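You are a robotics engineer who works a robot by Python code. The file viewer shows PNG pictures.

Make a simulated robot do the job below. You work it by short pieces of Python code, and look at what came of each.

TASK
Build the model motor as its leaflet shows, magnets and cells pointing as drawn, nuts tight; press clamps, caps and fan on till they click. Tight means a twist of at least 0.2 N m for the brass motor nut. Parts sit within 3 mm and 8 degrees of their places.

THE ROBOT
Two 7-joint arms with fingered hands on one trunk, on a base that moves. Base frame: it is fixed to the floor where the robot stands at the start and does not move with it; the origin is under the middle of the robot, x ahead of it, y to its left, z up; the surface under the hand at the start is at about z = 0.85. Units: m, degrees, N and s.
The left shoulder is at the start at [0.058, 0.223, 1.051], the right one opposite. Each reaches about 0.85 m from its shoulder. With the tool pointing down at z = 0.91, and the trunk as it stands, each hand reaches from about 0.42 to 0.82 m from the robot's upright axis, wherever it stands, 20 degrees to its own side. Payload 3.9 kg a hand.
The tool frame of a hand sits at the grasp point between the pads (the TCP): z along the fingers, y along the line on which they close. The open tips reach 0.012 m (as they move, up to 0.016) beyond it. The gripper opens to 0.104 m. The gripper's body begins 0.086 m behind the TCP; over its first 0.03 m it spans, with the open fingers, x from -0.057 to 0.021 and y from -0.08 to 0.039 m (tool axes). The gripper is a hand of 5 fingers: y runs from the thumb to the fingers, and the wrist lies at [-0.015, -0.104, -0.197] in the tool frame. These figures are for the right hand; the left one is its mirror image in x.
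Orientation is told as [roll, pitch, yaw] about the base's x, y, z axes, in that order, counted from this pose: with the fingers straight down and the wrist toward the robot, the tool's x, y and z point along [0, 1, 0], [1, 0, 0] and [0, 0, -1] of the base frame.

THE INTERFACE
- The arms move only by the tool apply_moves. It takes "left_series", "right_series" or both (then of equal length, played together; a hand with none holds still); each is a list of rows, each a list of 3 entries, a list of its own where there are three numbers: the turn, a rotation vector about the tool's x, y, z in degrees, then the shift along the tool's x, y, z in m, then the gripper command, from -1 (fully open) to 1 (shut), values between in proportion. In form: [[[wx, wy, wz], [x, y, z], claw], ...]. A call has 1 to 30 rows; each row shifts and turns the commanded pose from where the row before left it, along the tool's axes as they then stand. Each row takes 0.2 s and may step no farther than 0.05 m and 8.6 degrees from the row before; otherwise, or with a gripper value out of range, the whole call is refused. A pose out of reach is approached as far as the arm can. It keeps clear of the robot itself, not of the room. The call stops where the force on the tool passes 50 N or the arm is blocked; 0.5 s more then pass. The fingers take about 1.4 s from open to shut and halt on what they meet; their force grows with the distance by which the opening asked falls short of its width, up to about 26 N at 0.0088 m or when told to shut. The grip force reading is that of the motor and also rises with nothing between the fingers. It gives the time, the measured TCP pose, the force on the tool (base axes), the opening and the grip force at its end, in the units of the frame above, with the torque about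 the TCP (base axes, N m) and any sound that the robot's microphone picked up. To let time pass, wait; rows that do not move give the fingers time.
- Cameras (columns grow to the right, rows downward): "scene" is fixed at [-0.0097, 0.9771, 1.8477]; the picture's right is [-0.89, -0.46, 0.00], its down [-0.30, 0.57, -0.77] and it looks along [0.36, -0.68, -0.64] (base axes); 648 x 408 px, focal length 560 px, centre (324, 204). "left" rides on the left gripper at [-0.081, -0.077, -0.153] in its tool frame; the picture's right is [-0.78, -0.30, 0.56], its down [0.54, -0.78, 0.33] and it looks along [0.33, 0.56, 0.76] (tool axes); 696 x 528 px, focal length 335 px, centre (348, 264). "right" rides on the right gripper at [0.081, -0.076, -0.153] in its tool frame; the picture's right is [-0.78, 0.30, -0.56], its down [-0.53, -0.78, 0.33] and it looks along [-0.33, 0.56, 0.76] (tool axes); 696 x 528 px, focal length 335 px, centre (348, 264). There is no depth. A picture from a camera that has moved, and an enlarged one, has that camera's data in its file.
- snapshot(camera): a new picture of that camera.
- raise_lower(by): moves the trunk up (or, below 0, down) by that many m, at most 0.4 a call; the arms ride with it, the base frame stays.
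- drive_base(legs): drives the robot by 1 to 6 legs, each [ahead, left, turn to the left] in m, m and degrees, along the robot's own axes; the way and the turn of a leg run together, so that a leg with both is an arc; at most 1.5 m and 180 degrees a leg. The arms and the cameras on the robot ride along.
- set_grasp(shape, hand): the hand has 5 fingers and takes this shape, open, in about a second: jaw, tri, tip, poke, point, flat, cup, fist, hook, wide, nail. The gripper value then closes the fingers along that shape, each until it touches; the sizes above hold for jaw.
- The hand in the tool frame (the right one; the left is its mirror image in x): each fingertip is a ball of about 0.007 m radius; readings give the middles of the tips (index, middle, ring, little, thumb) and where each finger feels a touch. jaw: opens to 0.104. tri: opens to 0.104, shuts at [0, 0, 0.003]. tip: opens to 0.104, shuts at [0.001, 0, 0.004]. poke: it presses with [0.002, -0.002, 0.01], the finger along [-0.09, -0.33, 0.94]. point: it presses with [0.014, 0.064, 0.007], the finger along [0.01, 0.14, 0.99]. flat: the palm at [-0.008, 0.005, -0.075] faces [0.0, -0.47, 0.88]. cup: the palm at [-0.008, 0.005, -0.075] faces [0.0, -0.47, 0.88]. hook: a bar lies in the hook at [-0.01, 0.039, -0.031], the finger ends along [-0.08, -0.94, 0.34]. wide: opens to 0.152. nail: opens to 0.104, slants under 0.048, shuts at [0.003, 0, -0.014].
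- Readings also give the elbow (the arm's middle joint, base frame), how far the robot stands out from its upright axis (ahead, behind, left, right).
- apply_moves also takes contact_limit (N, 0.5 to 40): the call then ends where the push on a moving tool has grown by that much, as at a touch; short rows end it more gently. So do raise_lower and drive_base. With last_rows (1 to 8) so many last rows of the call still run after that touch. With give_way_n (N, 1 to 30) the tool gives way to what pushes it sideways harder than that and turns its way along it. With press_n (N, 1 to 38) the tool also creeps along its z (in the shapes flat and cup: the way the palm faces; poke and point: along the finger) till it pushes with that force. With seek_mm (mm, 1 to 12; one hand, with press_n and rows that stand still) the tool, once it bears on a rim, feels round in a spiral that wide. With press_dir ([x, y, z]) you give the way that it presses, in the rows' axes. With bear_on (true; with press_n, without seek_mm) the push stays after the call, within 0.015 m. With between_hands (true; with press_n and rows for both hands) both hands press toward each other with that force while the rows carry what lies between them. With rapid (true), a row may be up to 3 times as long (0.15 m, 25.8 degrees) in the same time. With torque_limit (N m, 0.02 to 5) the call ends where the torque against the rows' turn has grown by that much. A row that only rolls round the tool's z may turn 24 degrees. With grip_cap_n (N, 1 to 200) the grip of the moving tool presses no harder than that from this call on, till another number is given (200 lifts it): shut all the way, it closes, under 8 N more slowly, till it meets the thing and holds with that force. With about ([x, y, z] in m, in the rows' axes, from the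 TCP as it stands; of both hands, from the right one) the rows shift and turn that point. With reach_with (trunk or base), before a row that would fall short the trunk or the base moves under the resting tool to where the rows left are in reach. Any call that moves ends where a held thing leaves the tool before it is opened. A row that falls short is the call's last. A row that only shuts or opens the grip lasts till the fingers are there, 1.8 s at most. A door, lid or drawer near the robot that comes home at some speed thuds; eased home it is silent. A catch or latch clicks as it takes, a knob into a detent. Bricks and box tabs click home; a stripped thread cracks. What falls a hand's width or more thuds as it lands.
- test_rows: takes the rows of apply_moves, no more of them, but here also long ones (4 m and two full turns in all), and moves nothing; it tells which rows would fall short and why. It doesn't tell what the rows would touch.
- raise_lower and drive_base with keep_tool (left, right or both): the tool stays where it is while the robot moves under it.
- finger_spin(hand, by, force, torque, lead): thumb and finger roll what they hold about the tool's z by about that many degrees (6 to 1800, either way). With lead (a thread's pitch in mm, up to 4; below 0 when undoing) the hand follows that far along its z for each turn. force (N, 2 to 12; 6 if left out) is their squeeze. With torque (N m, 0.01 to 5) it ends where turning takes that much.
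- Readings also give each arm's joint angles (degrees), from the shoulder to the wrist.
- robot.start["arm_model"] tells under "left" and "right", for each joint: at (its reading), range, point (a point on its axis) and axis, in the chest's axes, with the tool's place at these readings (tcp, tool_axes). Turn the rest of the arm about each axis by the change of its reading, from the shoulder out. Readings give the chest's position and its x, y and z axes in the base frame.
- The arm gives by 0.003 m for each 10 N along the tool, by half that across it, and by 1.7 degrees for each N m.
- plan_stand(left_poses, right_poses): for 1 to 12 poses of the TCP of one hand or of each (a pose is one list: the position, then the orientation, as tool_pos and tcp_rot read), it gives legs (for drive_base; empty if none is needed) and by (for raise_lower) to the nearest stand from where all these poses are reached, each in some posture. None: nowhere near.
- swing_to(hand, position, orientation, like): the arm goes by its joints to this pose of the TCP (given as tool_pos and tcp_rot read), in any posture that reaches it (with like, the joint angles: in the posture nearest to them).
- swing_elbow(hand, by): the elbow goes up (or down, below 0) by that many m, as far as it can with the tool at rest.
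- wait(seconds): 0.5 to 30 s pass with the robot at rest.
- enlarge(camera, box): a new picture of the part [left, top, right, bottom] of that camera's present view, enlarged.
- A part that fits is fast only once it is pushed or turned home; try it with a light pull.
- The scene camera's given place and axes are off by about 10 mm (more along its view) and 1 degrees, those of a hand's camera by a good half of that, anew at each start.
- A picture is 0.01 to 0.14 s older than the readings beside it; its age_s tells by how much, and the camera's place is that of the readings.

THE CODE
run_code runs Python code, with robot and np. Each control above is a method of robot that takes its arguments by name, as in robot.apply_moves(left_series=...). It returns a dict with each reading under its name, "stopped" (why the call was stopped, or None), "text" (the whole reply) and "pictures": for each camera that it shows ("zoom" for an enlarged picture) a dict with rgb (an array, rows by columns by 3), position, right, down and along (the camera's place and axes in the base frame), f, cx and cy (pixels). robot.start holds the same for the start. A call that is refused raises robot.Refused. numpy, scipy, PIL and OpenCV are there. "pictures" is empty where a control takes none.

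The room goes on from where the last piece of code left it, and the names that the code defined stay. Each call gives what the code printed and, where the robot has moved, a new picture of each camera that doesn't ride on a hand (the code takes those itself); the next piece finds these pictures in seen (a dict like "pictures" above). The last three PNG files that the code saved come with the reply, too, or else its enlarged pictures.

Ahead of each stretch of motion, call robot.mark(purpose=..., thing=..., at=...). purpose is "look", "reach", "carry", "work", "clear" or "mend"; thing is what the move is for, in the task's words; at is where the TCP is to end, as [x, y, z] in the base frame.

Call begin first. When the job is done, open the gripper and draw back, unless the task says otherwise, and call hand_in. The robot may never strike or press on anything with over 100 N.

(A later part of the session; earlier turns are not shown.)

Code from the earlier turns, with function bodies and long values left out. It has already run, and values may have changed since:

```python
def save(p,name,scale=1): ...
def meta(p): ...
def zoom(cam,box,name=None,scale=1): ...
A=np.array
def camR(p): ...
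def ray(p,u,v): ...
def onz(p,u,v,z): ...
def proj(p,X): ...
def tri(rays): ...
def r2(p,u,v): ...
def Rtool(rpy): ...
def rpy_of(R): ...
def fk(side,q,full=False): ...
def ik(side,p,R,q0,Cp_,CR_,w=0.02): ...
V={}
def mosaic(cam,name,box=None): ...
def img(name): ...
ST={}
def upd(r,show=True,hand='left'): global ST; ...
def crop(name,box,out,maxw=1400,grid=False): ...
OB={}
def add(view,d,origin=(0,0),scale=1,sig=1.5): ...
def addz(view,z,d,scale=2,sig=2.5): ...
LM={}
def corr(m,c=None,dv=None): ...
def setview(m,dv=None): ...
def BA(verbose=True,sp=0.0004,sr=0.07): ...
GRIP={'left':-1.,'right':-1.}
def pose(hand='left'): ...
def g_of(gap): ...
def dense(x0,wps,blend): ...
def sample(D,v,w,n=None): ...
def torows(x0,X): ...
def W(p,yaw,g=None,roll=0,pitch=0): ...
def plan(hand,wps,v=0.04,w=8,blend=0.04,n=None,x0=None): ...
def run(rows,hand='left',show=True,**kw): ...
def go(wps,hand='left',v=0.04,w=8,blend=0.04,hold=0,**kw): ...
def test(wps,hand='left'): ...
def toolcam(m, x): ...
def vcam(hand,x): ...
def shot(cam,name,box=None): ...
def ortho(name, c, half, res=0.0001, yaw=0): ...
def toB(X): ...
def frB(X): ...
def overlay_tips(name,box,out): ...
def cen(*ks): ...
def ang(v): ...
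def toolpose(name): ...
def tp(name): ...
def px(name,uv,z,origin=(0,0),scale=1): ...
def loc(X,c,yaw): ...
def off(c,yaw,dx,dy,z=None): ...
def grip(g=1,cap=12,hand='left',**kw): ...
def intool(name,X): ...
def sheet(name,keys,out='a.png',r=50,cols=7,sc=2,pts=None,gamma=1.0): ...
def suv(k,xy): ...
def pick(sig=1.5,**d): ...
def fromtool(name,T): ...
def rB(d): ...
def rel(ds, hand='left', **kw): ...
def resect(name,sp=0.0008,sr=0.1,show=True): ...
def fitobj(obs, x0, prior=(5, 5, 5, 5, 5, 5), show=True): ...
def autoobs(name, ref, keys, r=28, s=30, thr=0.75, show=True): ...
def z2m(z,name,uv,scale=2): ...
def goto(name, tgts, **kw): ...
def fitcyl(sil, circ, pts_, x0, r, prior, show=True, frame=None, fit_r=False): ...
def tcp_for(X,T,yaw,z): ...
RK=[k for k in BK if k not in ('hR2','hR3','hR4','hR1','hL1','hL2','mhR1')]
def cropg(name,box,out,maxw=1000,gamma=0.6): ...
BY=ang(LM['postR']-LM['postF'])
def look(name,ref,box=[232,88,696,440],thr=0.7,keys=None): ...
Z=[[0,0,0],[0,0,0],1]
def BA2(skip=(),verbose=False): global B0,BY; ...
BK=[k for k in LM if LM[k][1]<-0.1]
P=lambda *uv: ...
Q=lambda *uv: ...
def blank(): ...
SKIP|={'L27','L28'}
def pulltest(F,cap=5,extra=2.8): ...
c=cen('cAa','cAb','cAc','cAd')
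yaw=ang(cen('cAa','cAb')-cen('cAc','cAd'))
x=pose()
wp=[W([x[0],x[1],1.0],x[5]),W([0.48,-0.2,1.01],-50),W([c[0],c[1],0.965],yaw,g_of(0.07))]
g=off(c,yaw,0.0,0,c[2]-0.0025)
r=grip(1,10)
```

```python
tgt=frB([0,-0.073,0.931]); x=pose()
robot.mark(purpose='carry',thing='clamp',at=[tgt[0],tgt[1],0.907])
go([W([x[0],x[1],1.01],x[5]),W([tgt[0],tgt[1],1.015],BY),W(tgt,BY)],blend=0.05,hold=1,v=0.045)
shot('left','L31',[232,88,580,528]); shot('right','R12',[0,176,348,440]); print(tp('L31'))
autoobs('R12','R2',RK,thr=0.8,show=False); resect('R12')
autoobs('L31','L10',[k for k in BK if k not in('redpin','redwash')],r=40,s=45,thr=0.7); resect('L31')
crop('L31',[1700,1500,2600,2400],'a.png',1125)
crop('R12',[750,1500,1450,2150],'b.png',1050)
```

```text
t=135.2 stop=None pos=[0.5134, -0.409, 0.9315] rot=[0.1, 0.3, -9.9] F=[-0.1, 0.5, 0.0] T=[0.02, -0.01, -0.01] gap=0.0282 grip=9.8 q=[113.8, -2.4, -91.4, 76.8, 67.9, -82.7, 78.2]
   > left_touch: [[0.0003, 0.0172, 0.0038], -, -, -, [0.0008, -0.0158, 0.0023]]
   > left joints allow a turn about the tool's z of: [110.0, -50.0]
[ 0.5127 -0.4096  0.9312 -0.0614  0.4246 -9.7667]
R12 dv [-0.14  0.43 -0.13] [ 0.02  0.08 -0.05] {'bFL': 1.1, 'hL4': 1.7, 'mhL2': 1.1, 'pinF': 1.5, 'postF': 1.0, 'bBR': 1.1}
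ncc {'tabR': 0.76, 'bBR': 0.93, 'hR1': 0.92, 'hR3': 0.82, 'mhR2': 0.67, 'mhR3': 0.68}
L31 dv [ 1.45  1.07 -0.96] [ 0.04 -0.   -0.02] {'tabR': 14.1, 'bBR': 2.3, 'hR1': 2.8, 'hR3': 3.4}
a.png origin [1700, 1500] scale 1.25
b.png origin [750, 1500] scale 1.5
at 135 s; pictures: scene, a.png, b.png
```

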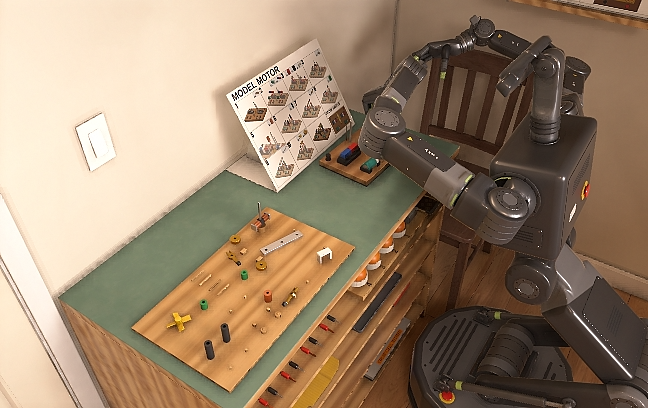

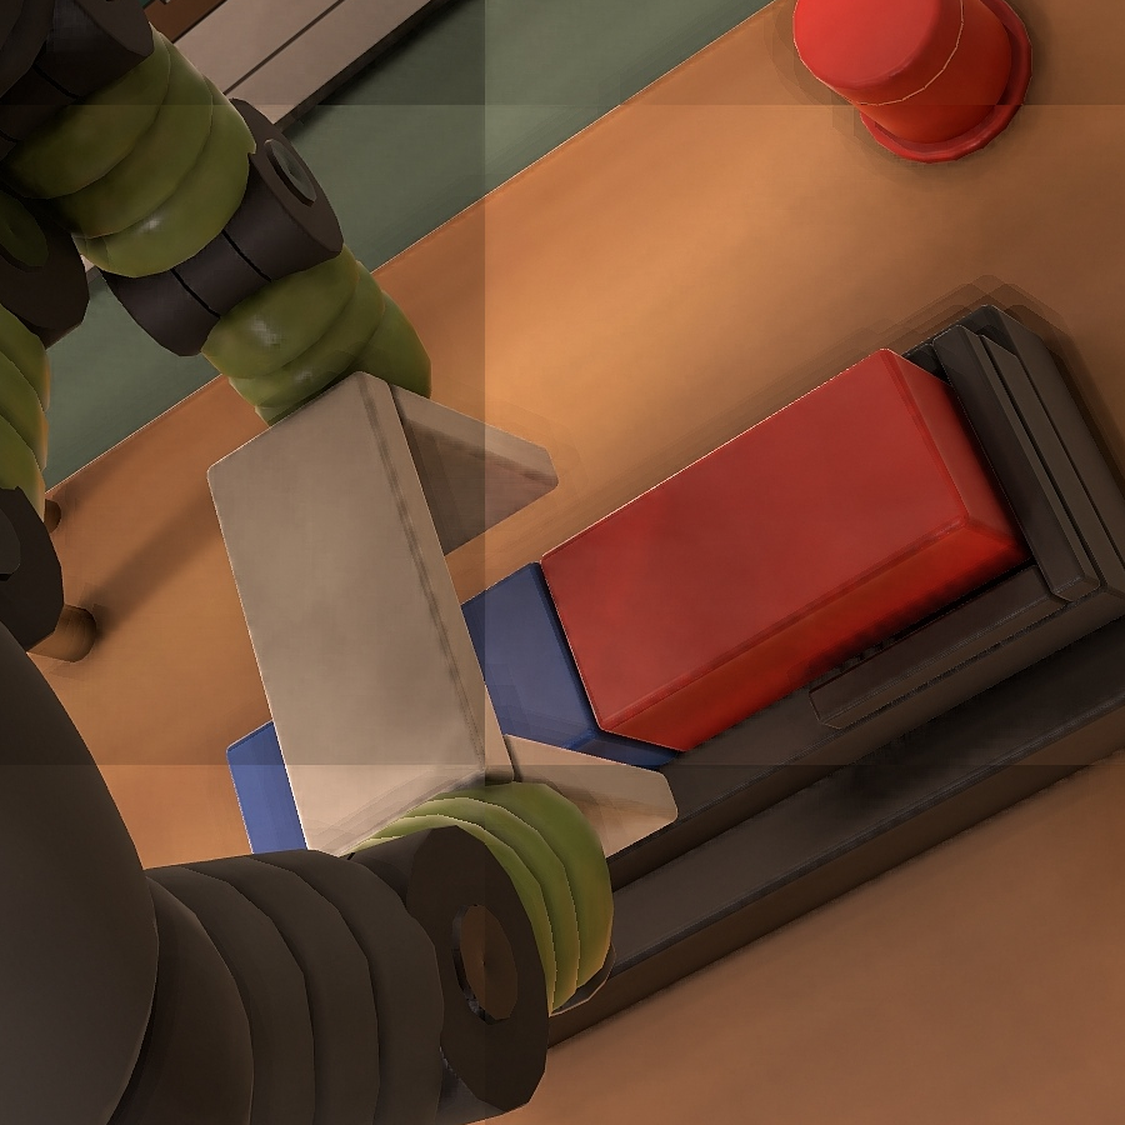

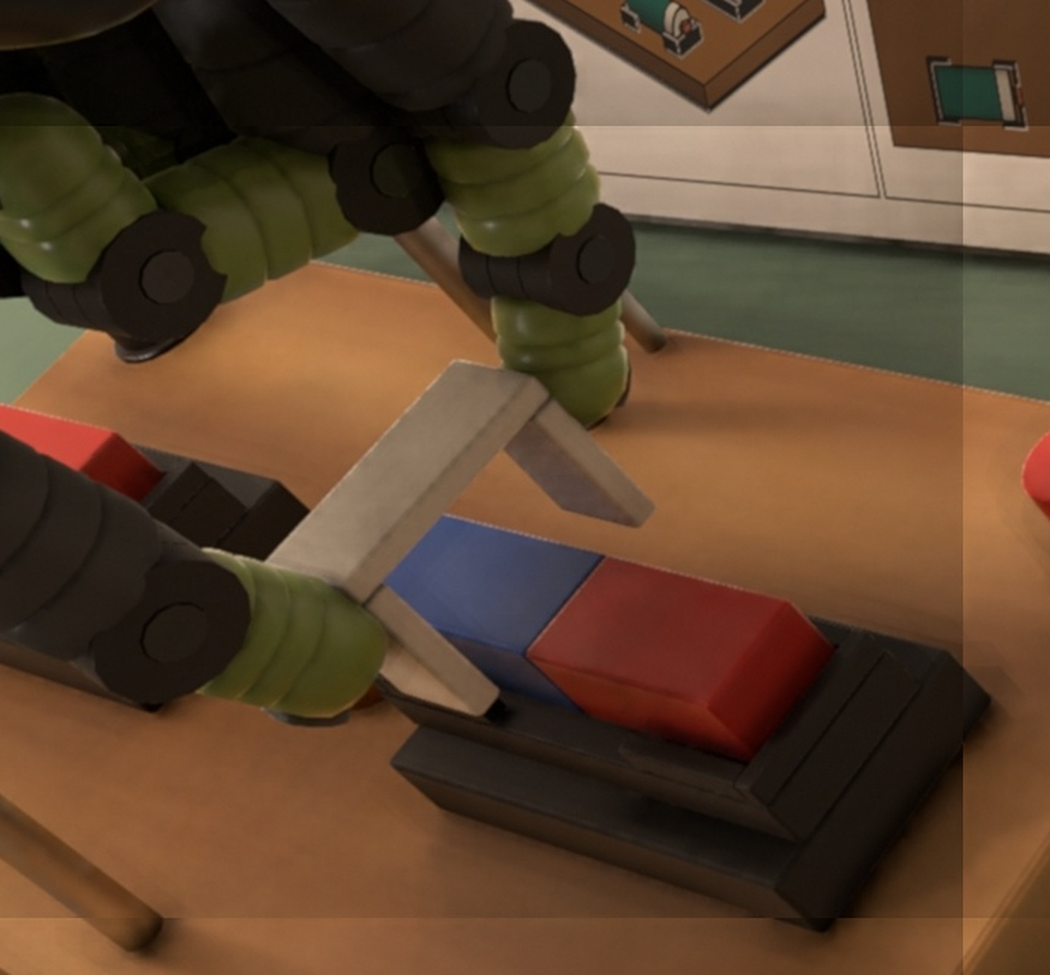

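```python
OB.pop(('L31','tabR'))
add('L14',dict(gR_rf=(538,447),gR_rn=(571,526),gR_mf=(343,600)),(1400,600),1500/1800,sig=2.5)
add('L26',dict(gR_rf=(486,748),gR_rn=(599,754),gR_mf=(462,1045),gR_mn=(585,1069),gR_bf=(436,1390)),(1600,900),0.625,sig=2.5)
add('R12',dict(gR_rf=(787,602),gR_rn=(706,706),gR_mf=(605,557),gR_mn=(527,654),gR_bf=(446,516)),(750,1500),1.5,sig=2)
add('L31',dict(gR_rf=(886,348),gR_rn=(966,517),gR_mf=(541,560),gR_mn=(600,728),gR_bf=(226,750),mhR2=(962,325)),(1700,1500),1.25,sig=2.5)
SKIP|={'L30'}; BA2(SKIP); BK=[k for k in LM if LM[k][1]<-0.1]; resect('L31'); resect('R12')
for k in ('gR_rf','gR_rn','gR_mf','gR_mn','gR_bf'): print(k,toB(LM[k])*1e3)
def tri2(a,b):
    X,e=tri([ray(V[a[0]],*a[1]),ray(V[b[0]],*b[1])]); return np.round(toB(X)*1e3,2),round(e[0]*1e3,2)
P=lambda *uv:A([1700,1500])+A(uv)/1.25; Q=lambda *uv:A([750,1500])+A(uv)/1.5
for nm,a,b in [('top fl',(206,473),(456,361)),('top fr',(362,371),(533,376)),('top nr',(484,772),(346,585)),('f out',(548,458),(655,509)),('f in',(558,484),(640,527)),('n in',(662,772),(500,694)),('n out',(678,813),(483,716))]:
    print(nm,tri2(('L31',P(*a)),('R12',Q(*b))))
print(toB(tp('L31')[:3])*1e3,tp('L31')[3:]); blank()
```

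```text
B0 [ 0.5264 -0.3375  0.9635] -9.560541635924094 cal [ 5.3628 -2.2653  2.4266 -0.8594  0.1364 -1.8272]
L31 dv [ 0.77  0.81 -0.57] [ 0.02 -0.02 -0.03] {'bBR': 0.4, 'hR1': 1.1, 'hR3': 1.1, 'gR_rf': 0.8, 'gR_rn': 1.0, 'gR_mf': 1.6, 'gR_mn': 1.8, 'gR_bf': 2.3, 'mhR2': 2.0}
R12 dv [-0.02  0.35 -0.05] [ 0.01  0.06 -0.02] {'bFL': 0.8, 'hL4': 1.1, 'mhL2': 1.1, 'pinF': 1.2, 'postF': 0.5, 'bBR': 1.2, 'gR_rf': 0.2, 'gR_rn': 1.6, 'gR_mf': 0.9, 'gR_mn': 0.5, 'gR_bf': 2.2}
gR_rf [   8.2967 -107.9739  906.2384]
gR_rn [  -7.0625 -108.1133  906.5309]
gR_mf [  8.3136 -73.3284 906.184 ]
gR_mn [ -7.0295 -73.545  906.1561]
gR_bf [  8.56   -38.354  905.5877]
top fl (array([ 15.51, -62.95, 934.6 ]), 0.05)
top fr (array([ 15.25, -78.97, 935.1 ]), 0.16)
top nr (array([-16.54, -77.96, 934.5 ]), 0.16)
f out (array([ 14.88, -78.43, 908.65]), 0.24)
f in (array([ 12.05, -78.61, 908.87]), 0.06)
n in (array([-13.71, -78.51, 908.94]), 0.2)
n out (array([-16.94, -78.47, 908.73]), 0.12)
[ -0.7907 -72.4398 930.7373] [-0.0413  0.4028 -9.7926]
at 135 s; pictures: z.png
```

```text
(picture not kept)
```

```python
clT=intool('L31',frB(A([[-0.9,-70.6,934.7],[-0.85,-70.5,908.8]])*1e-3))
rel([(0.9,-2.5,-8,0,-0.3,0.5),(0.9,-2.5,-27,0,-0.3,0.5)],v=0.004,blend=0.001,contact_limit=4)
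look('L32','L31',box=[232,88,580,528]); print(toB(fromtool('L32',clT))*1e3)
crop('L32',[1700,1500,2600,2400],'a.png',700)
z=zoom('right',[140,275,240,351],'b.png',1)
```

```text
t=137.2 stop=stopped in row 7 (left hand): the force on the tool changed by as much as was asked; the commanded pose now lies on the row's line, as far along as the tool got pos=[0.5141, -0.4128, 0.9136] rot=[0.2, -0.3, -9.3] F=[-0.1, 0.0, 0.4] T=[-0.02, 0.01, 0.04] gap=0.0267 grip=10.7 q=[112.5, -2.8, -93.4, 77.5, 66.3, -81.3, 80.6]
   > left_touch: [[-0.0005, 0.0183, 0.0037], -, -, -, [0.0014, -0.0144, 0.0034]]
   > left joints allow a turn about the tool's z of: [120.0, -50.0]
   > stopped in row 7 (left hand): the force on the tool changed by as much as was asked; the commanded pose now lies on the row's line, as far along as the tool got
L32 dv [-0.43 -0.27  0.51] [-0.06  0.02  0.04] {'bBR': 3.0, 'hR1': 2.8, 'hR3': 2.0, 'mhR2': 1.9, 'gR_rf': 4.9, 'gR_rn': 2.5}
tool [ -0.12 -74.44 912.62] [-0.   -0.16 -9.31]
[[ -0.2844 -72.6045 916.5867]
 [  0.0213 -72.4861 890.6885]]
a.png origin [1700, 1500] scale 0.7778
at 137 s; pictures: scene, a.png, b.png
```

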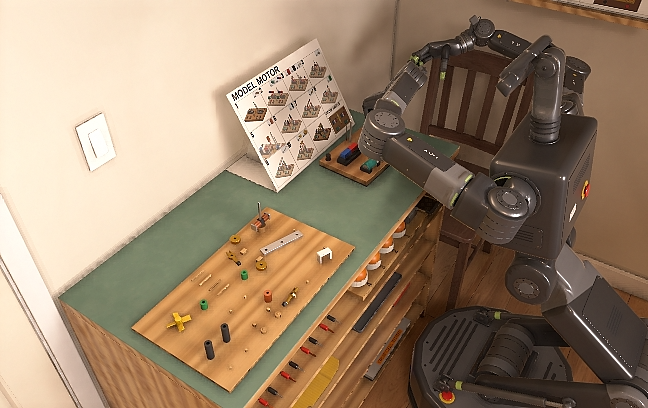

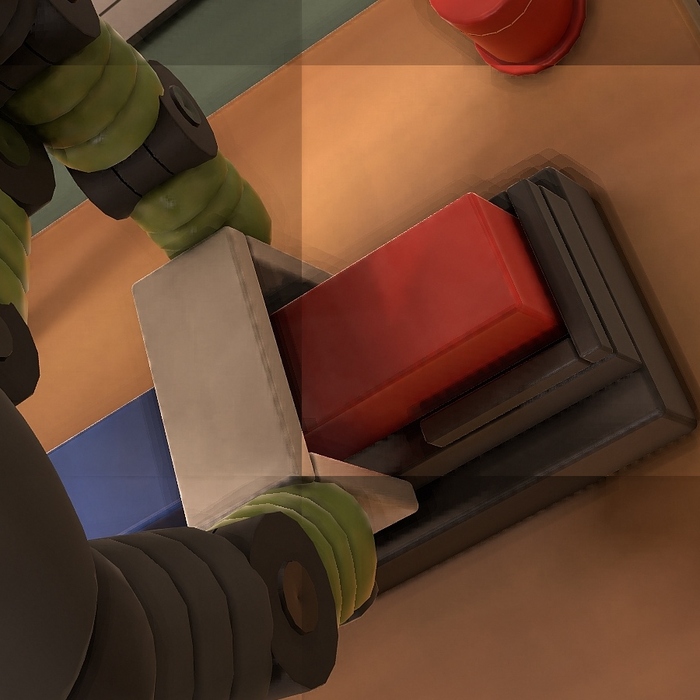

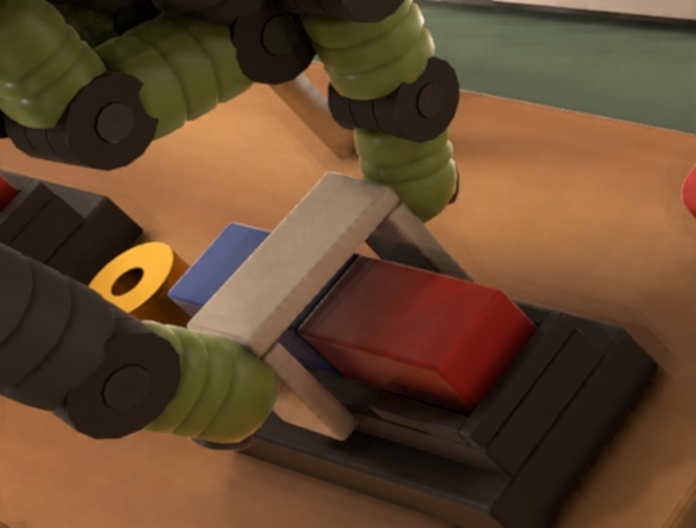

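```python
shot('right','R13',[0,264,348,440]); autoobs('R13','R2',RK,thr=0.8,show=False); autoobs('R13','R12',['gR_rf','gR_rn'],thr=0.7,show=False); resect('R13')
cropg('L32',[1950,1750,2350,2250],'a.png',1000,0.65)
cropg('R13',[900,1750,1200,2050],'b.png',1000,0.65)
```

```text
R13 dv [ 0.15  0.19 -0.2 ] [ 0.01  0.07 -0.04] {'bFL': 0.3, 'bearing': 0.6, 'hL4': 1.4, 'pinF': 1.0, 'postF': 0.5, 'bBR': 1.4, 'gR_rf': 0.6, 'gR_rn': 1.9}
a.png origin [1950, 1750] scale 2.0
b.png origin [900, 1750] scale 3.3333
at 137 s; pictures: a.png, b.png
```

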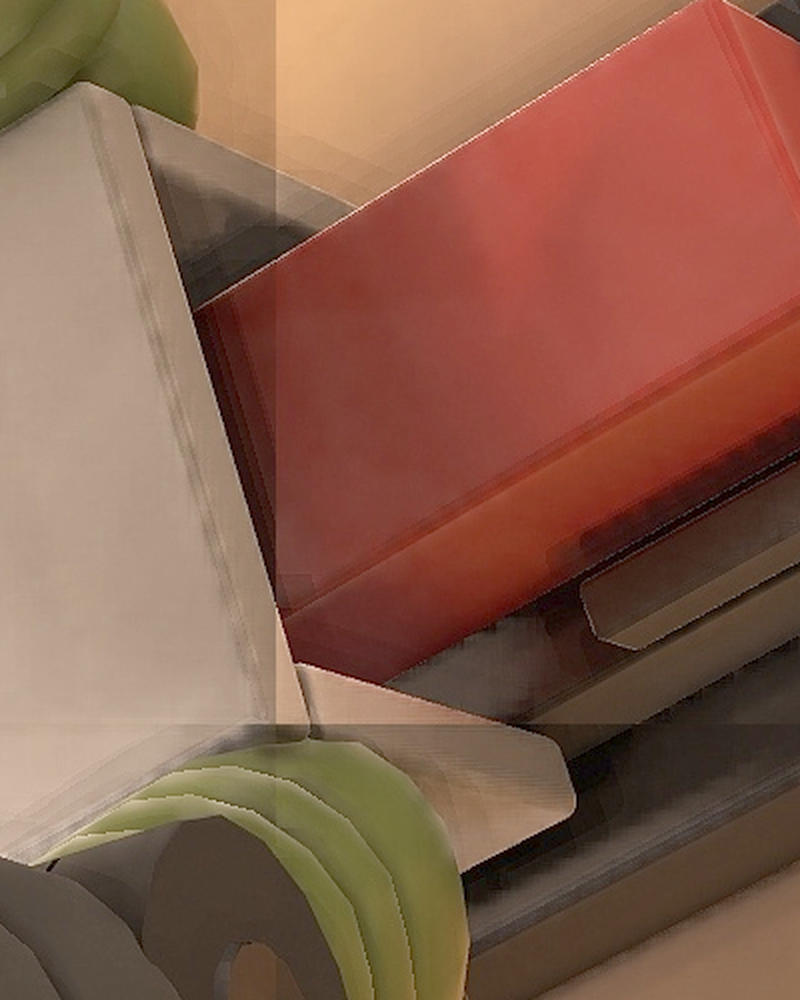

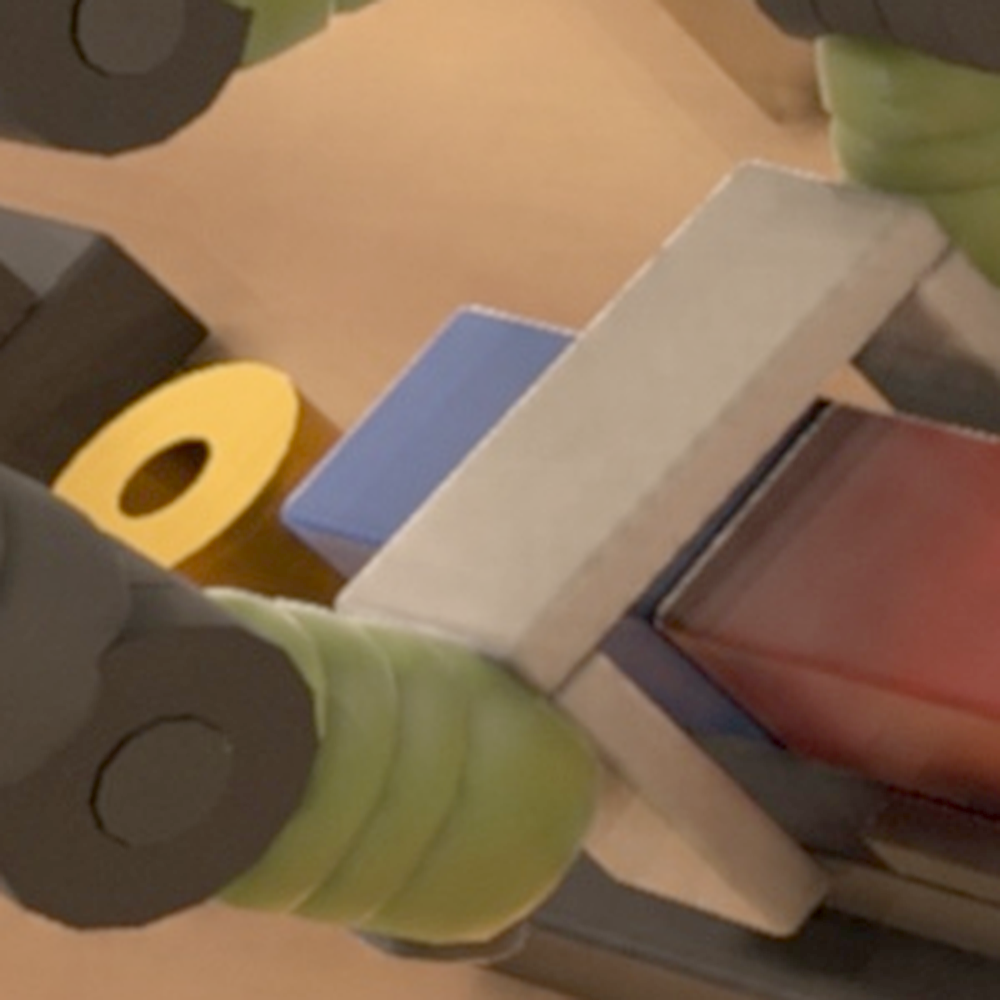

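```python
P=lambda *uv:A([1950,1750])+A(uv)/2; Q=lambda *uv:A([900,1750])+A(uv)/3.3333; P0=lambda *uv:A([1700,1500])+A(uv)/0.7778
for nm,a,b in [('top fl',P0(131,286),Q(745,158)),('top fr',P(85,81),Q(912,197)),('top nr',P(263,720),Q(514,648)),('n in',P(558,741),Q(830,886)),('n out',P(578,810),Q(790,938))]:
    print(nm,tri2(('L32',a),('R13',b)))
print(toB(px('L32',(540,718),0.8935,(1950,1750),2))*1e3,toB(px('L32',(638,650),0.8935,(1950,1750),2))*1e3); blank()
```

```text
top fl (array([ 17.25, -65.07, 915.91]), 0.02)
top fr (array([ 16.79, -80.9 , 916.34]), 0.11)
top nr (array([-15.01, -79.81, 916.32]), 0.2)
n in (array([-12.84, -80.32, 890.47]), 0.13)
n out (array([-16.16, -79.93, 890.1 ]), 0.17)
[-12.4184 -81.2645 893.5   ] [-11.8314 -87.2267 893.5   ]
at 137 s; pictures: z.png
```

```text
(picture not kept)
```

```python
SKIP|={'L32','R13'}
robot.mark(purpose='work',thing='clamp',at=(pose()[:3]-[0,0,0.006]).tolist())
r=run([Z]*6,press_n=13,grip_cap_n=20)
z=zoom('left',[283,250,433,400],'a.png',1)
z=zoom('right',[140,275,240,351],'b.png',1)
```

```text
t=138.5 stop=None pos=[0.5139, -0.4128, 0.9063] rot=[-0.2, -0.7, -9.3] F=[-1.3, -0.8, 13.4] T=[-0.01, 0.0, 0.02] gap=0.026 grip=19.8 q=[111.5, -2.7, -93.9, 77.7, 65.1, -80.7, 81.2]
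   > left_touch: [[0.0009, 0.0176, 0.0037], -, -, -, [0.0017, -0.0168, 0.0031]]
   > left joints allow a turn about the tool's z of: [120.0, -50.0]
   > heard: snap
at 139 s; pictures: scene, a.png, b.png
```

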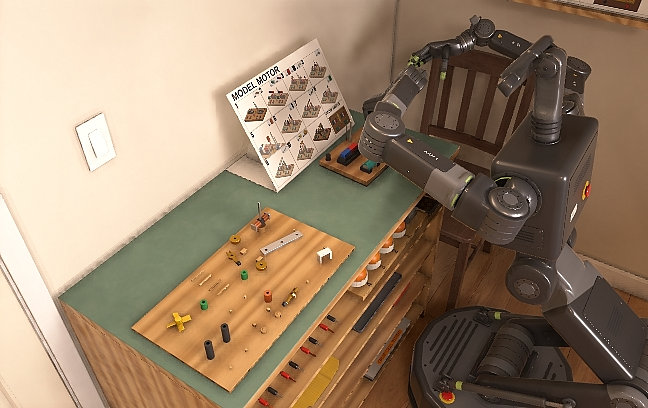

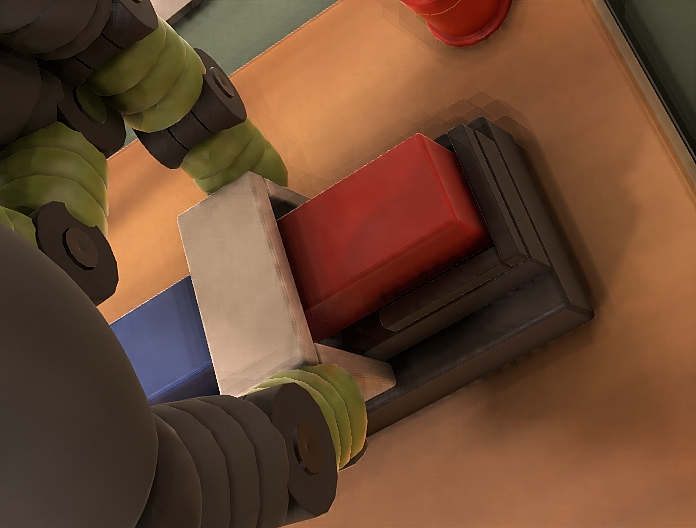

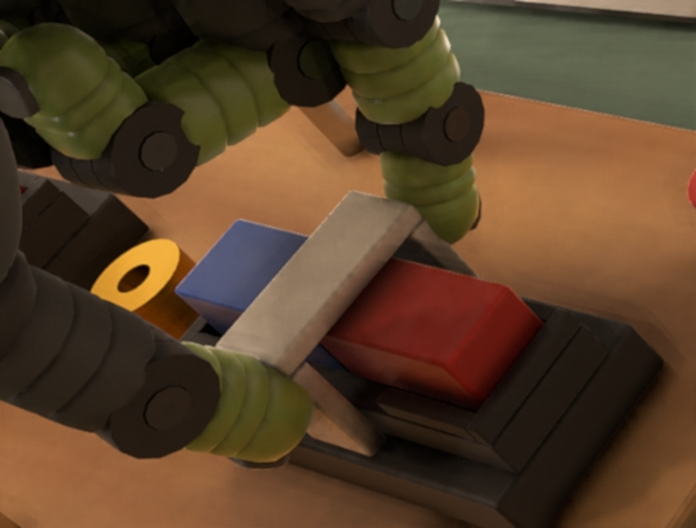

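```python
r=pulltest(13.4,extra=3.2)
c=cen('cBa','cBb','cBc','cBd'); yaw=ang(cen('cBa','cBd')-cen('cBb','cBc')); print(c,yaw)
x=pose()
for yw in (yaw,yaw-180):
    ym=(yw+x[5])/2
    test([W([x[0],x[1],1.0],x[5]),W([0.48,-0.15,1.0],ym),W([c[0],c[1],0.97],yw),W([c[0],c[1],0.882],yw),W([c[0],c[1],0.97],yw),W([0.48,-0.08,0.97],ym),W(frB([0,0.073,0.97]),BY),W(frB([0,0.073,0.906]),BY)])
blank()
```

```text
t=140.2 stop=None pos=[0.5138, -0.4126, 0.9096] rot=[0.1, -0.2, -9.3] F=[1.7, 0.4, -6.0] T=[0.0, -0.01, 0.04] gap=0.0271 grip=5.2 q=[111.9, -2.6, -93.3, 78.1, 65.5, -81.5, 81.0]
   > left_touch: [[0.0006, 0.018, 0.0043], -, -, -, [-0.0002, -0.015, 0.0026]]
   > left joints allow a turn about the tool's z of: [120.0, -50.0]
[0.4219 0.124  0.8853] 61.045525514180234
every row is in reach
left fingertips at the last pose, as now bent (base frame): [[0.559, -0.268, 0.902], [0.537, -0.256, 0.964], [0.538, -0.239, 0.971], [0.538, -0.227, 0.976], [0.517, -0.261, 0.904]]
every row is in reach
left fingertips at the last pose, as now bent (base frame): [[0.559, -0.268, 0.902], [0.537, -0.256, 0.964], [0.538, -0.239, 0.971], [0.538, -0.227, 0.976], [0.517, -0.261, 0.904]]
at 140 s; pictures: scene, z.png
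```

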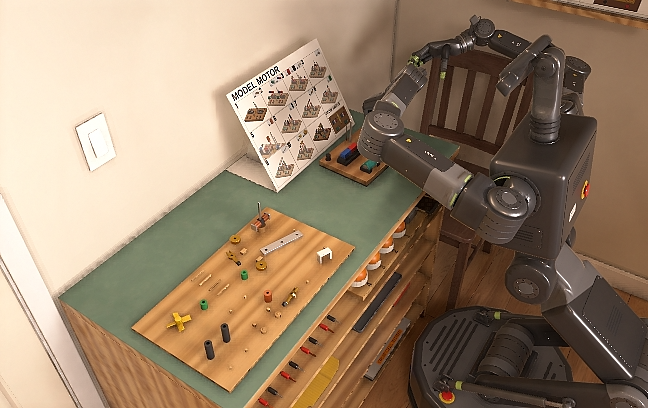

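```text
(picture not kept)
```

```python
robot.mark(purpose='clear',thing='clamp',at=[x[0],x[1],0.99])
grip(g_of(0.046),10)
robot.mark(purpose='reach',thing='clamp',at=[c[0],c[1],0.883])
go([W([x[0],x[1],1.0],x[5]),W([0.48,-0.15,1.0],(yaw+x[5])/2),W([c[0],c[1],0.97],yaw),W([c[0],c[1],0.903],yaw)],blend=0.05,v=0.045,hold=1)
shot('left','L33',[232,88,696,528]); print(tp('L33'))
crop('L33',[1400,528,4176,3168],'a.png',1388)
```

```text
t=142.4 stop=None pos=[0.5135, -0.4126, 0.91] rot=[0.1, -0.2, -9.3] F=[-0.6, 0.1, -0.4] T=[-0.05, -0.01, 0.0] gap=0.0467 grip=0.0 q=[111.8, -2.6, -93.2, 77.9, 65.5, -81.5, 80.8]
   > left joints allow a turn about the tool's z of: [120.0, -50.0]
t=147.0 stop=None pos=[0.4236, 0.1255, 0.9012] rot=[0.1, 0.3, 61.0] F=[0.1, 1.1, -0.3] T=[0.0, -0.01, 0.03] gap=0.0467 grip=0.0 q=[137.8, 73.7, -121.1, 129.3, 68.9, -106.1, 116.3]
   > left joints allow a turn about the tool's z of: [270.0, -70.0]
[ 0.421   0.1272  0.9014  0.0939  0.2649 61.0177]
a.png origin [1400, 528] scale 0.5
at 147 s; pictures: scene, a.png
```

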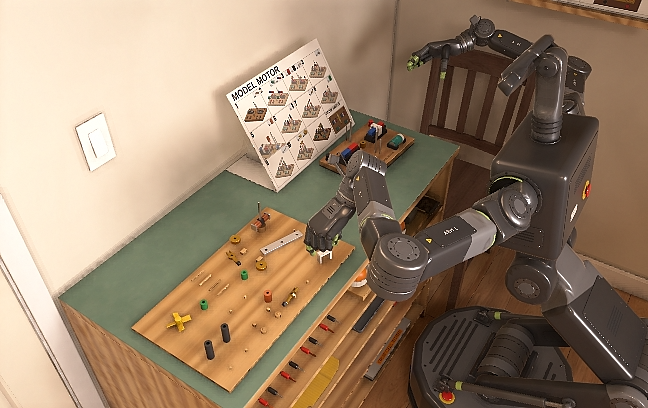

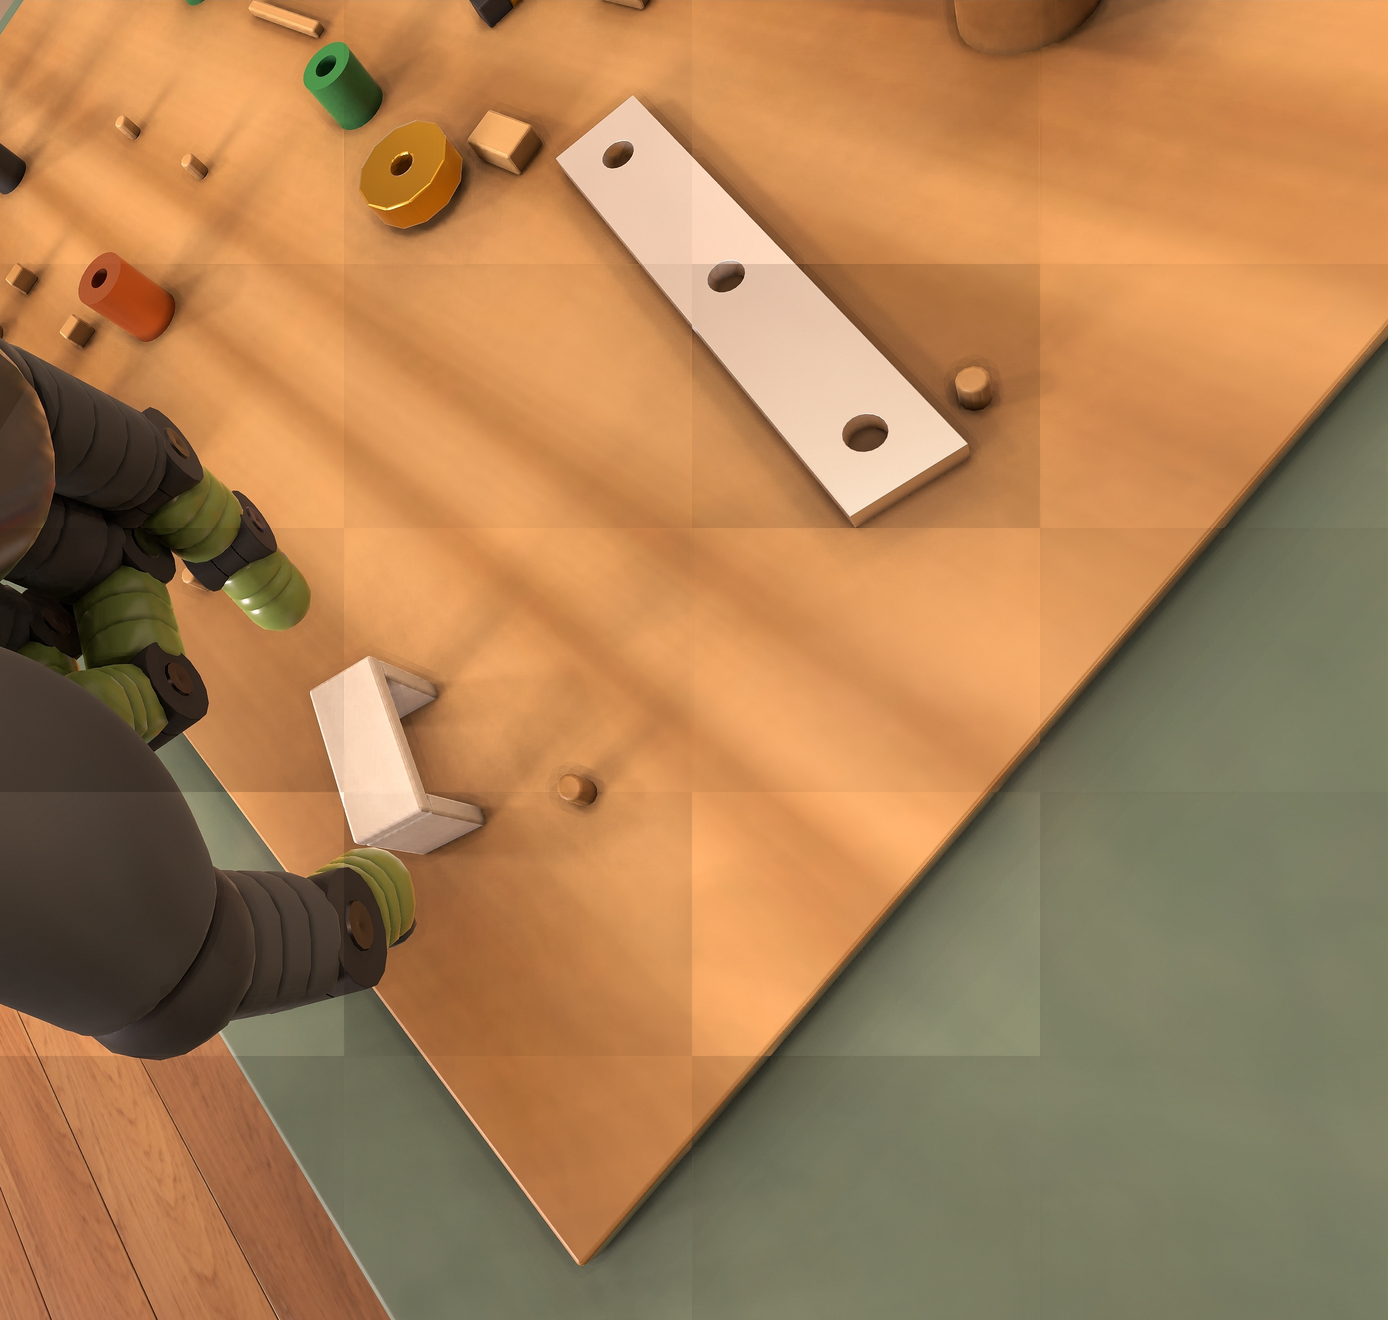

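```python
add('L33',dict(green1=(326,66),nut2=(401,163),comm=(99,277),pL=(618,154),pM=(726,276),pR=(865,433),pc1=(633,96),pc2=(968,445),pc3=(851,517),pc4=(556,158),pegA=(972,378),pegB=(571,788),cBa=(370,656),cBd=(309,692),cBc=(356,845)),(1400,528),0.5,sig=2.5)
BA2(SKIP); resect('L33'); print(tp('L33'))
c=cen('cBa','cBb','cBc','cBd'); yaw=ang(cen('cBa','cBd')-cen('cBb','cBc')); print(c,yaw)
g=off(c,yaw,0.0,0,c[2]-0.002)
goto('L33',[W([g[0],g[1],0.896],yaw),W(g,yaw)],v=0.01,blend=0.004)
r=grip(1,10); print(r['left_fingertips'])
assert 0.024<r['left_finger_gap']<0.034
tgt=frB([0,0.073,0.931]); x=pose()
robot.mark(purpose='carry',thing='clamp',at=[tgt[0],tgt[1],0.907])
go([W([x[0],x[1],0.96],x[5]),W([0.48,-0.08,0.975],20),W([tgt[0],tgt[1],0.975],BY),W(tgt,BY)],blend=0.05,hold=1,v=0.045)
shot('left','L34',[232,88,580,528]); shot('right','R14',[0,176,348,440]); print(tp('L34'))
autoobs('R14','R2',RK,thr=0.8,show=False); resect('R14')
autoobs('L34','L5',BK,r=40,s=45,thr=0.7); resect('L34')
crop('L34',[1700,1500,2600,2400],'a.png',1125)
crop('R14',[450,1480,1050,2080],'b.png',1050)
```

```text
B0 [ 0.5264 -0.3372  0.9636] -9.557446288029265 cal [ 5.1825 -2.0374  2.4049 -0.7132  0.3628 -2.1702]
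L33 dv [-0.24 -0.36 -0.42] [ 0.   -0.03  0.03] {'green1': 0.4, 'nut2': 0.6, 'comm': 1.3, 'pL': 0.5, 'pM': 0.1, 'pR': 0.3, 'pc1': 2.6, 'pc2': 1.2, 'pc3': 2.2, 'pc4': 0.3, 'pegA': 3.7, 'pegB': 1.0, 'cBa': 1.2, 'cBd': 1.0, 'cBc': 2.0}
[ 0.4208  0.1268  0.9009  0.0715  0.2495 61.0446]
[0.4218 0.1242 0.8856] 60.98416003077564
t=147.8 stop=None pos=[0.4217, 0.1227, 0.885] rot=[0.0, -0.2, 61.0] F=[0.5, 0.1, -0.1] T=[0.03, 0.0, -0.01] gap=0.0467 grip=0.0 q=[135.3, 73.5, -122.0, 130.5, 66.6, -104.7, 118.8]
   > left joints allow a turn about the tool's z of: [270.0, -60.0]
t=149.2 stop=None pos=[0.4216, 0.1228, 0.8851] rot=[0.0, -0.1, 61.0] F=[-0.3, -0.9, 0.3] T=[0.02, 0.0, -0.02] gap=0.0312 grip=9.6 q=[135.4, 73.5, -122.0, 130.4, 66.7, -104.8, 118.7]
   > left_touch: [[-0.0011, 0.0175, 0.0045], -, -, -, [0.0001, -0.0153, 0.0028]]
   > left joints allow a turn about the tool's z of: [270.0, -60.0]
[[-0.0012, 0.022, 0.0038], [0.0092, -0.0035, -0.0505], [0.0257, -0.0074, -0.0576], [0.0365, -0.0075, -0.0645], [-0.0004, -0.0213, 0.0032]]
t=152.8 stop=None pos=[0.5409, -0.2658, 0.9291] rot=[0.1, 0.4, -9.1] F=[0.4, 0.0, 0.8] T=[-0.03, 0.03, 0.0] gap=0.0294 grip=10.3 q=[123.9, 20.3, -105.4, 96.4, 75.3, -70.8, 78.2]
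   > left_touch: [[0.0, 0.0171, 0.005], -, -, -, [-0.0007, -0.0164, 0.0037]]
   > left joints allow a turn about the tool's z of: [140.0, -110.0]
[ 0.5401 -0.2644  0.9277  0.0636  0.363  -9.0788]
R14 dv [-0.79  0.28  0.32] [0.03 0.02 0.06] {'bFL': 0.6, 'bearing': 0.5, 'hL4': 1.3, 'mhL2': 0.7, 'pinF': 0.9, 'pinR': 2.3, 'bBR': 0.2, 'mhR2': 1.2, 'mhR4': 0.3}
ncc {'bearing': 0.96, 'hL1': 0.95, 'hL3': 0.89, 'mhL2': 0.82, 'mhL3': 0.73, 'pinF': 0.88, 'postF': 0.98, 'postR': 0.47, 'tabL': 0.6, 'mhR1': 0.74, 'mhR4': 0.55}
L34 dv [-0.02 -0.11  0.95] [ 0.05  0.02 -0.02] {'bearing': 1.0, 'hL1': 1.2, 'hL3': 1.8, 'mhL2': 4.0, 'mhL3': 1.8, 'pinF': 1.3, 'postF': 1.1, 'mhR1': 2.8}
a.png origin [1700, 1500] scale 1.25
b.png origin [450, 1480] scale 1.75
at 153 s; pictures: scene, a.png, b.png
```

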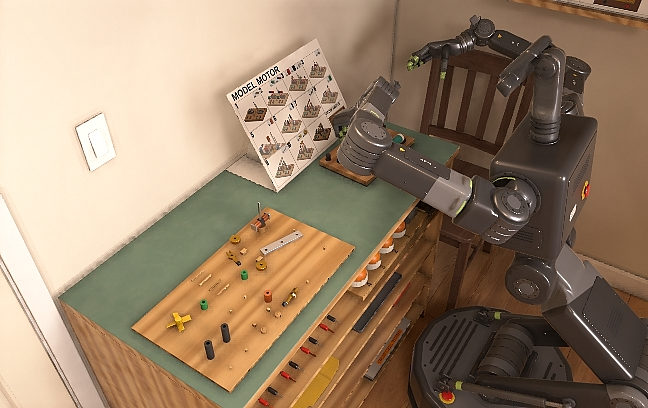

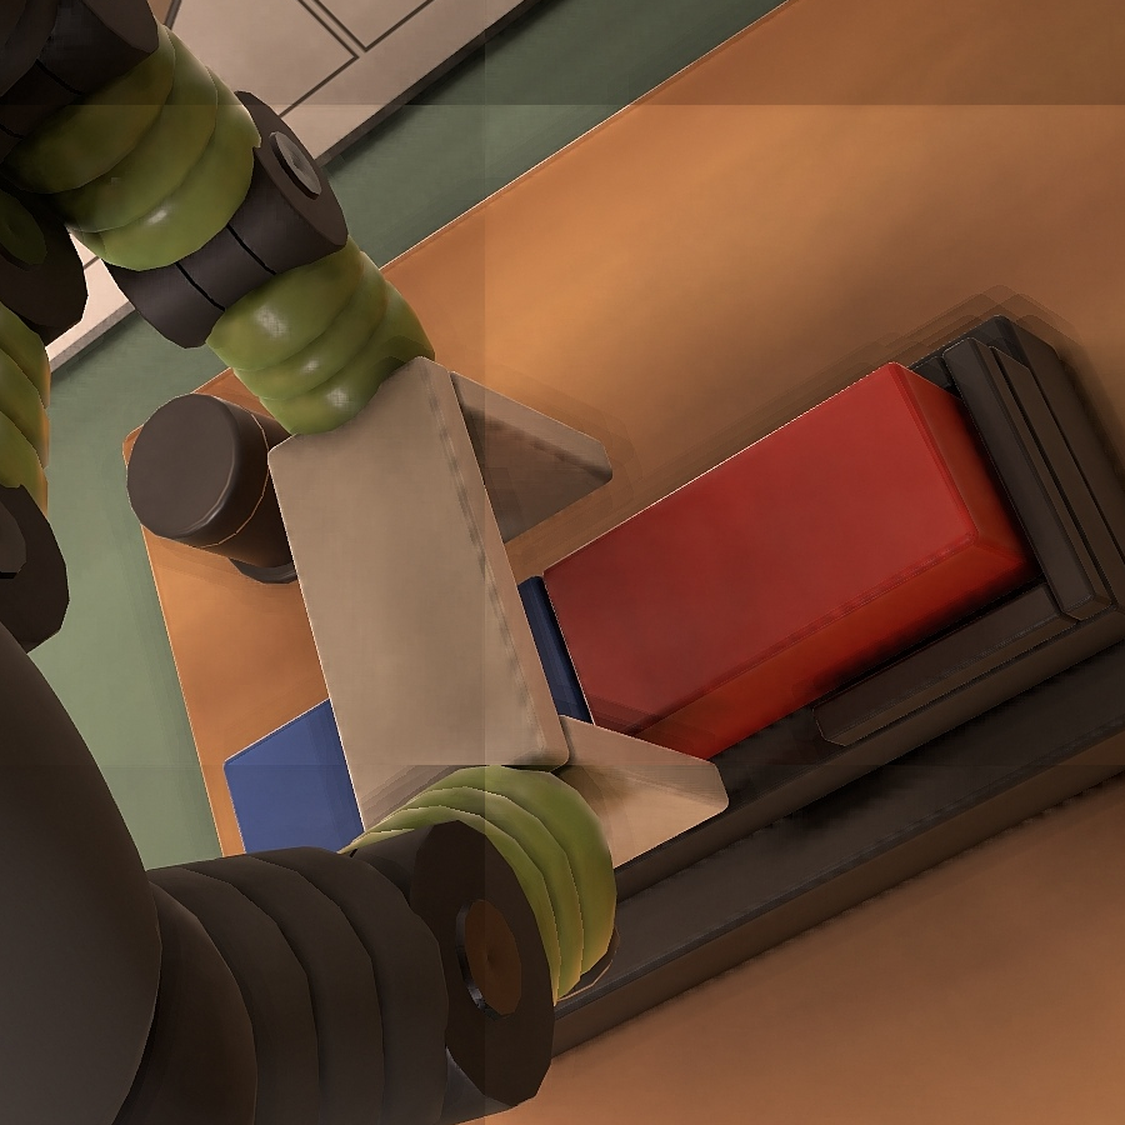

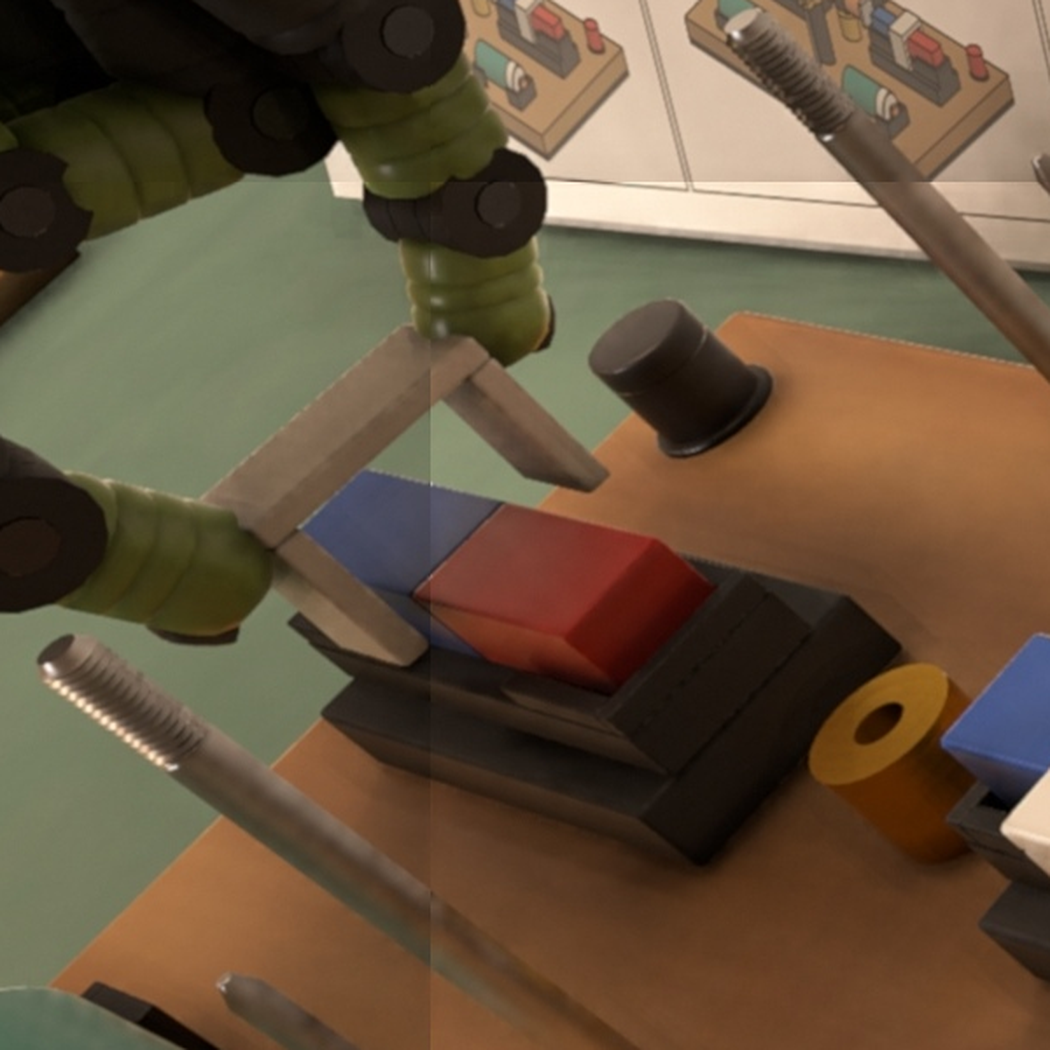

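```python
add('L34',dict(gL_rf=(895,362),gL_rn=(976,537),gL_bf=(223,762)),(1700,1500),1.25,sig=2.5); resect('L34')
add('R14',dict(gL_rf=(655,538),gL_rn=(565,638),gL_bf=(368,470),postF=(58,653),postR=(742,22)),(450,1480),1.75,sig=2); resect('R14')
P=lambda *uv:A([1700,1500])+A(uv)/1.25; Q=lambda *uv:A([450,1480])+A(uv)/1.75
for nm,a,b in [('top fl',(268,451),(406,325)),('top fr',(423,355),(470,337)),('top nr',(540,760),(251,528)),('f out',(602,447),(609,473)),('f in',(613,476),(592,492)),('n in',(716,762),(428,645)),('n out',(730,806),(408,668))]:
    print(nm,tri2(('L34',P(*a)),('R14',Q(*b))))
print(toB(tp('L34')[:3])*1e3,tp('L34')[3:]); blank()
```

```text
L34 dv [-0.03 -0.13  1.01] [0.05 0.02 0.02] {'bearing': 1.1, 'hL1': 0.3, 'hL3': 2.2, 'mhL2': 3.5, 'mhL3': 2.3, 'pinF': 1.2, 'postF': 1.2, 'mhR1': 3.4, 'gL_rf': 0.8, 'gL_rn': 2.3, 'gL_bf': 3.2}
R14 dv [-0.64  0.29  0.1 ] [0.04 0.02 0.07] {'bFL': 0.6, 'bearing': 0.5, 'hL4': 1.4, 'mhL2': 0.6, 'pinF': 0.9, 'pinR': 2.5, 'bBR': 0.3, 'mhR2': 1.3, 'mhR4': 0.1, 'gL_rf': 2.2, 'gL_rn': 1.6, 'gL_bf': 2.4, 'postF': 2.0, 'postR': 0.7}
top fl (array([ 18.09,  80.29, 929.03]), 0.07)
top fr (array([ 17.98,  64.72, 929.19]), 0.12)
top nr (array([-14.46,  65.59, 929.96]), 0.37)
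f out (array([ 16.98,  65.15, 903.26]), 0.23)
f in (array([ 14.04,  65.14, 903.14]), 0.06)
n in (array([-11.92,  64.8 , 904.29]), 0.1)
n out (array([-15.28,  65.2 , 903.79]), 0.1)
[  1.3262  74.1001 928.7481] [ 0.1107  0.3934 -9.0598]
at 153 s; pictures: z.png
```

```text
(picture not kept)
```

```python
clT=intool('L34',frB(A([[1.75,72.9,929.5],[1.0,72.9,903.6]])*1e-3))
r=rel([(-1.6,0.1,-4,0,-1.4,0),(-1.6,0.1,-20,0,-1.4,0)],v=0.004,blend=0.001,contact_limit=4)
look('L35','L34',box=[232,176,580,440]); cl=toB(fromtool('L35',clT))*1e3; print(cl)
if cl[1,2]<892 and abs(cl[1,0])<1.3 and abs(cl[1,1]-73)<2:
    robot.mark(purpose='work',thing='clamp',at=(pose()[:3]-[0,0,0.006]).tolist())
    r=run([Z]*6,press_n=13,grip_cap_n=20)
    if 'snap' in r['text']: r=pulltest(r['left_ft_force'][2],extra=1.0)
z=zoom('left',[283,250,433,400],'a.png',1)
z=zoom('right',[85,260,185,336],'b.png',1)
```

```text
t=154.8 stop=stopped in row 7 (left hand): the force on the tool changed by as much as was asked; the commanded pose now lies on the row's line, as far along as the tool got pos=[0.5378, -0.2649, 0.9175] rot=[0.0, -1.2, -9.4] F=[0.0, 0.2, 0.6] T=[-0.01, -0.05, 0.04] gap=0.0314 grip=9.7 q=[122.8, 20.9, -106.0, 98.9, 71.7, -70.0, 81.0]
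   > left_touch: [[-0.0008, 0.0168, 0.0032], -, -, -, [0.0017, -0.0163, 0.0033]]
   > left joints allow a turn about the tool's z of: [150.0, -120.0]
   > stopped in row 7 (left hand): the force on the tool changed by as much as was asked; the commanded pose now lies on the row's line, as far along as the tool got
L35 dv [ 0.06 -0.26 -0.54] [ 0.03 -0.02 -0.02] {'bearing': 0.8, 'hL3': 1.8, 'mhL2': 2.7, 'mhL3': 2.5, 'pinF': 0.7, 'postF': 0.8, 'mhR1': 0.4, 'gL_rf': 1.6, 'gL_rn': 2.7}
tool [ -0.9   73.68 917.07] [ 0.06 -1.18 -9.51]
[[ -0.511   72.4818 917.834 ]
 [ -0.5496  72.4654 891.9232]]
t=156.1 stop=None pos=[0.537, -0.2647, 0.9154] rot=[0.0, -1.7, -9.4] F=[-1.1, 3.4, 12.4] T=[-0.06, -0.15, 0.06] gap=0.0304 grip=20.3 q=[122.4, 20.9, -106.1, 99.1, 70.6, -69.8, 81.7]
   > left_touch: [[-0.0019, 0.0161, 0.0038], -, -, -, [0.0001, -0.0168, 0.0025]]
   > left joints allow a turn about the tool's z of: [150.0, -120.0]
at 156 s; pictures: scene, a.png, b.png
```

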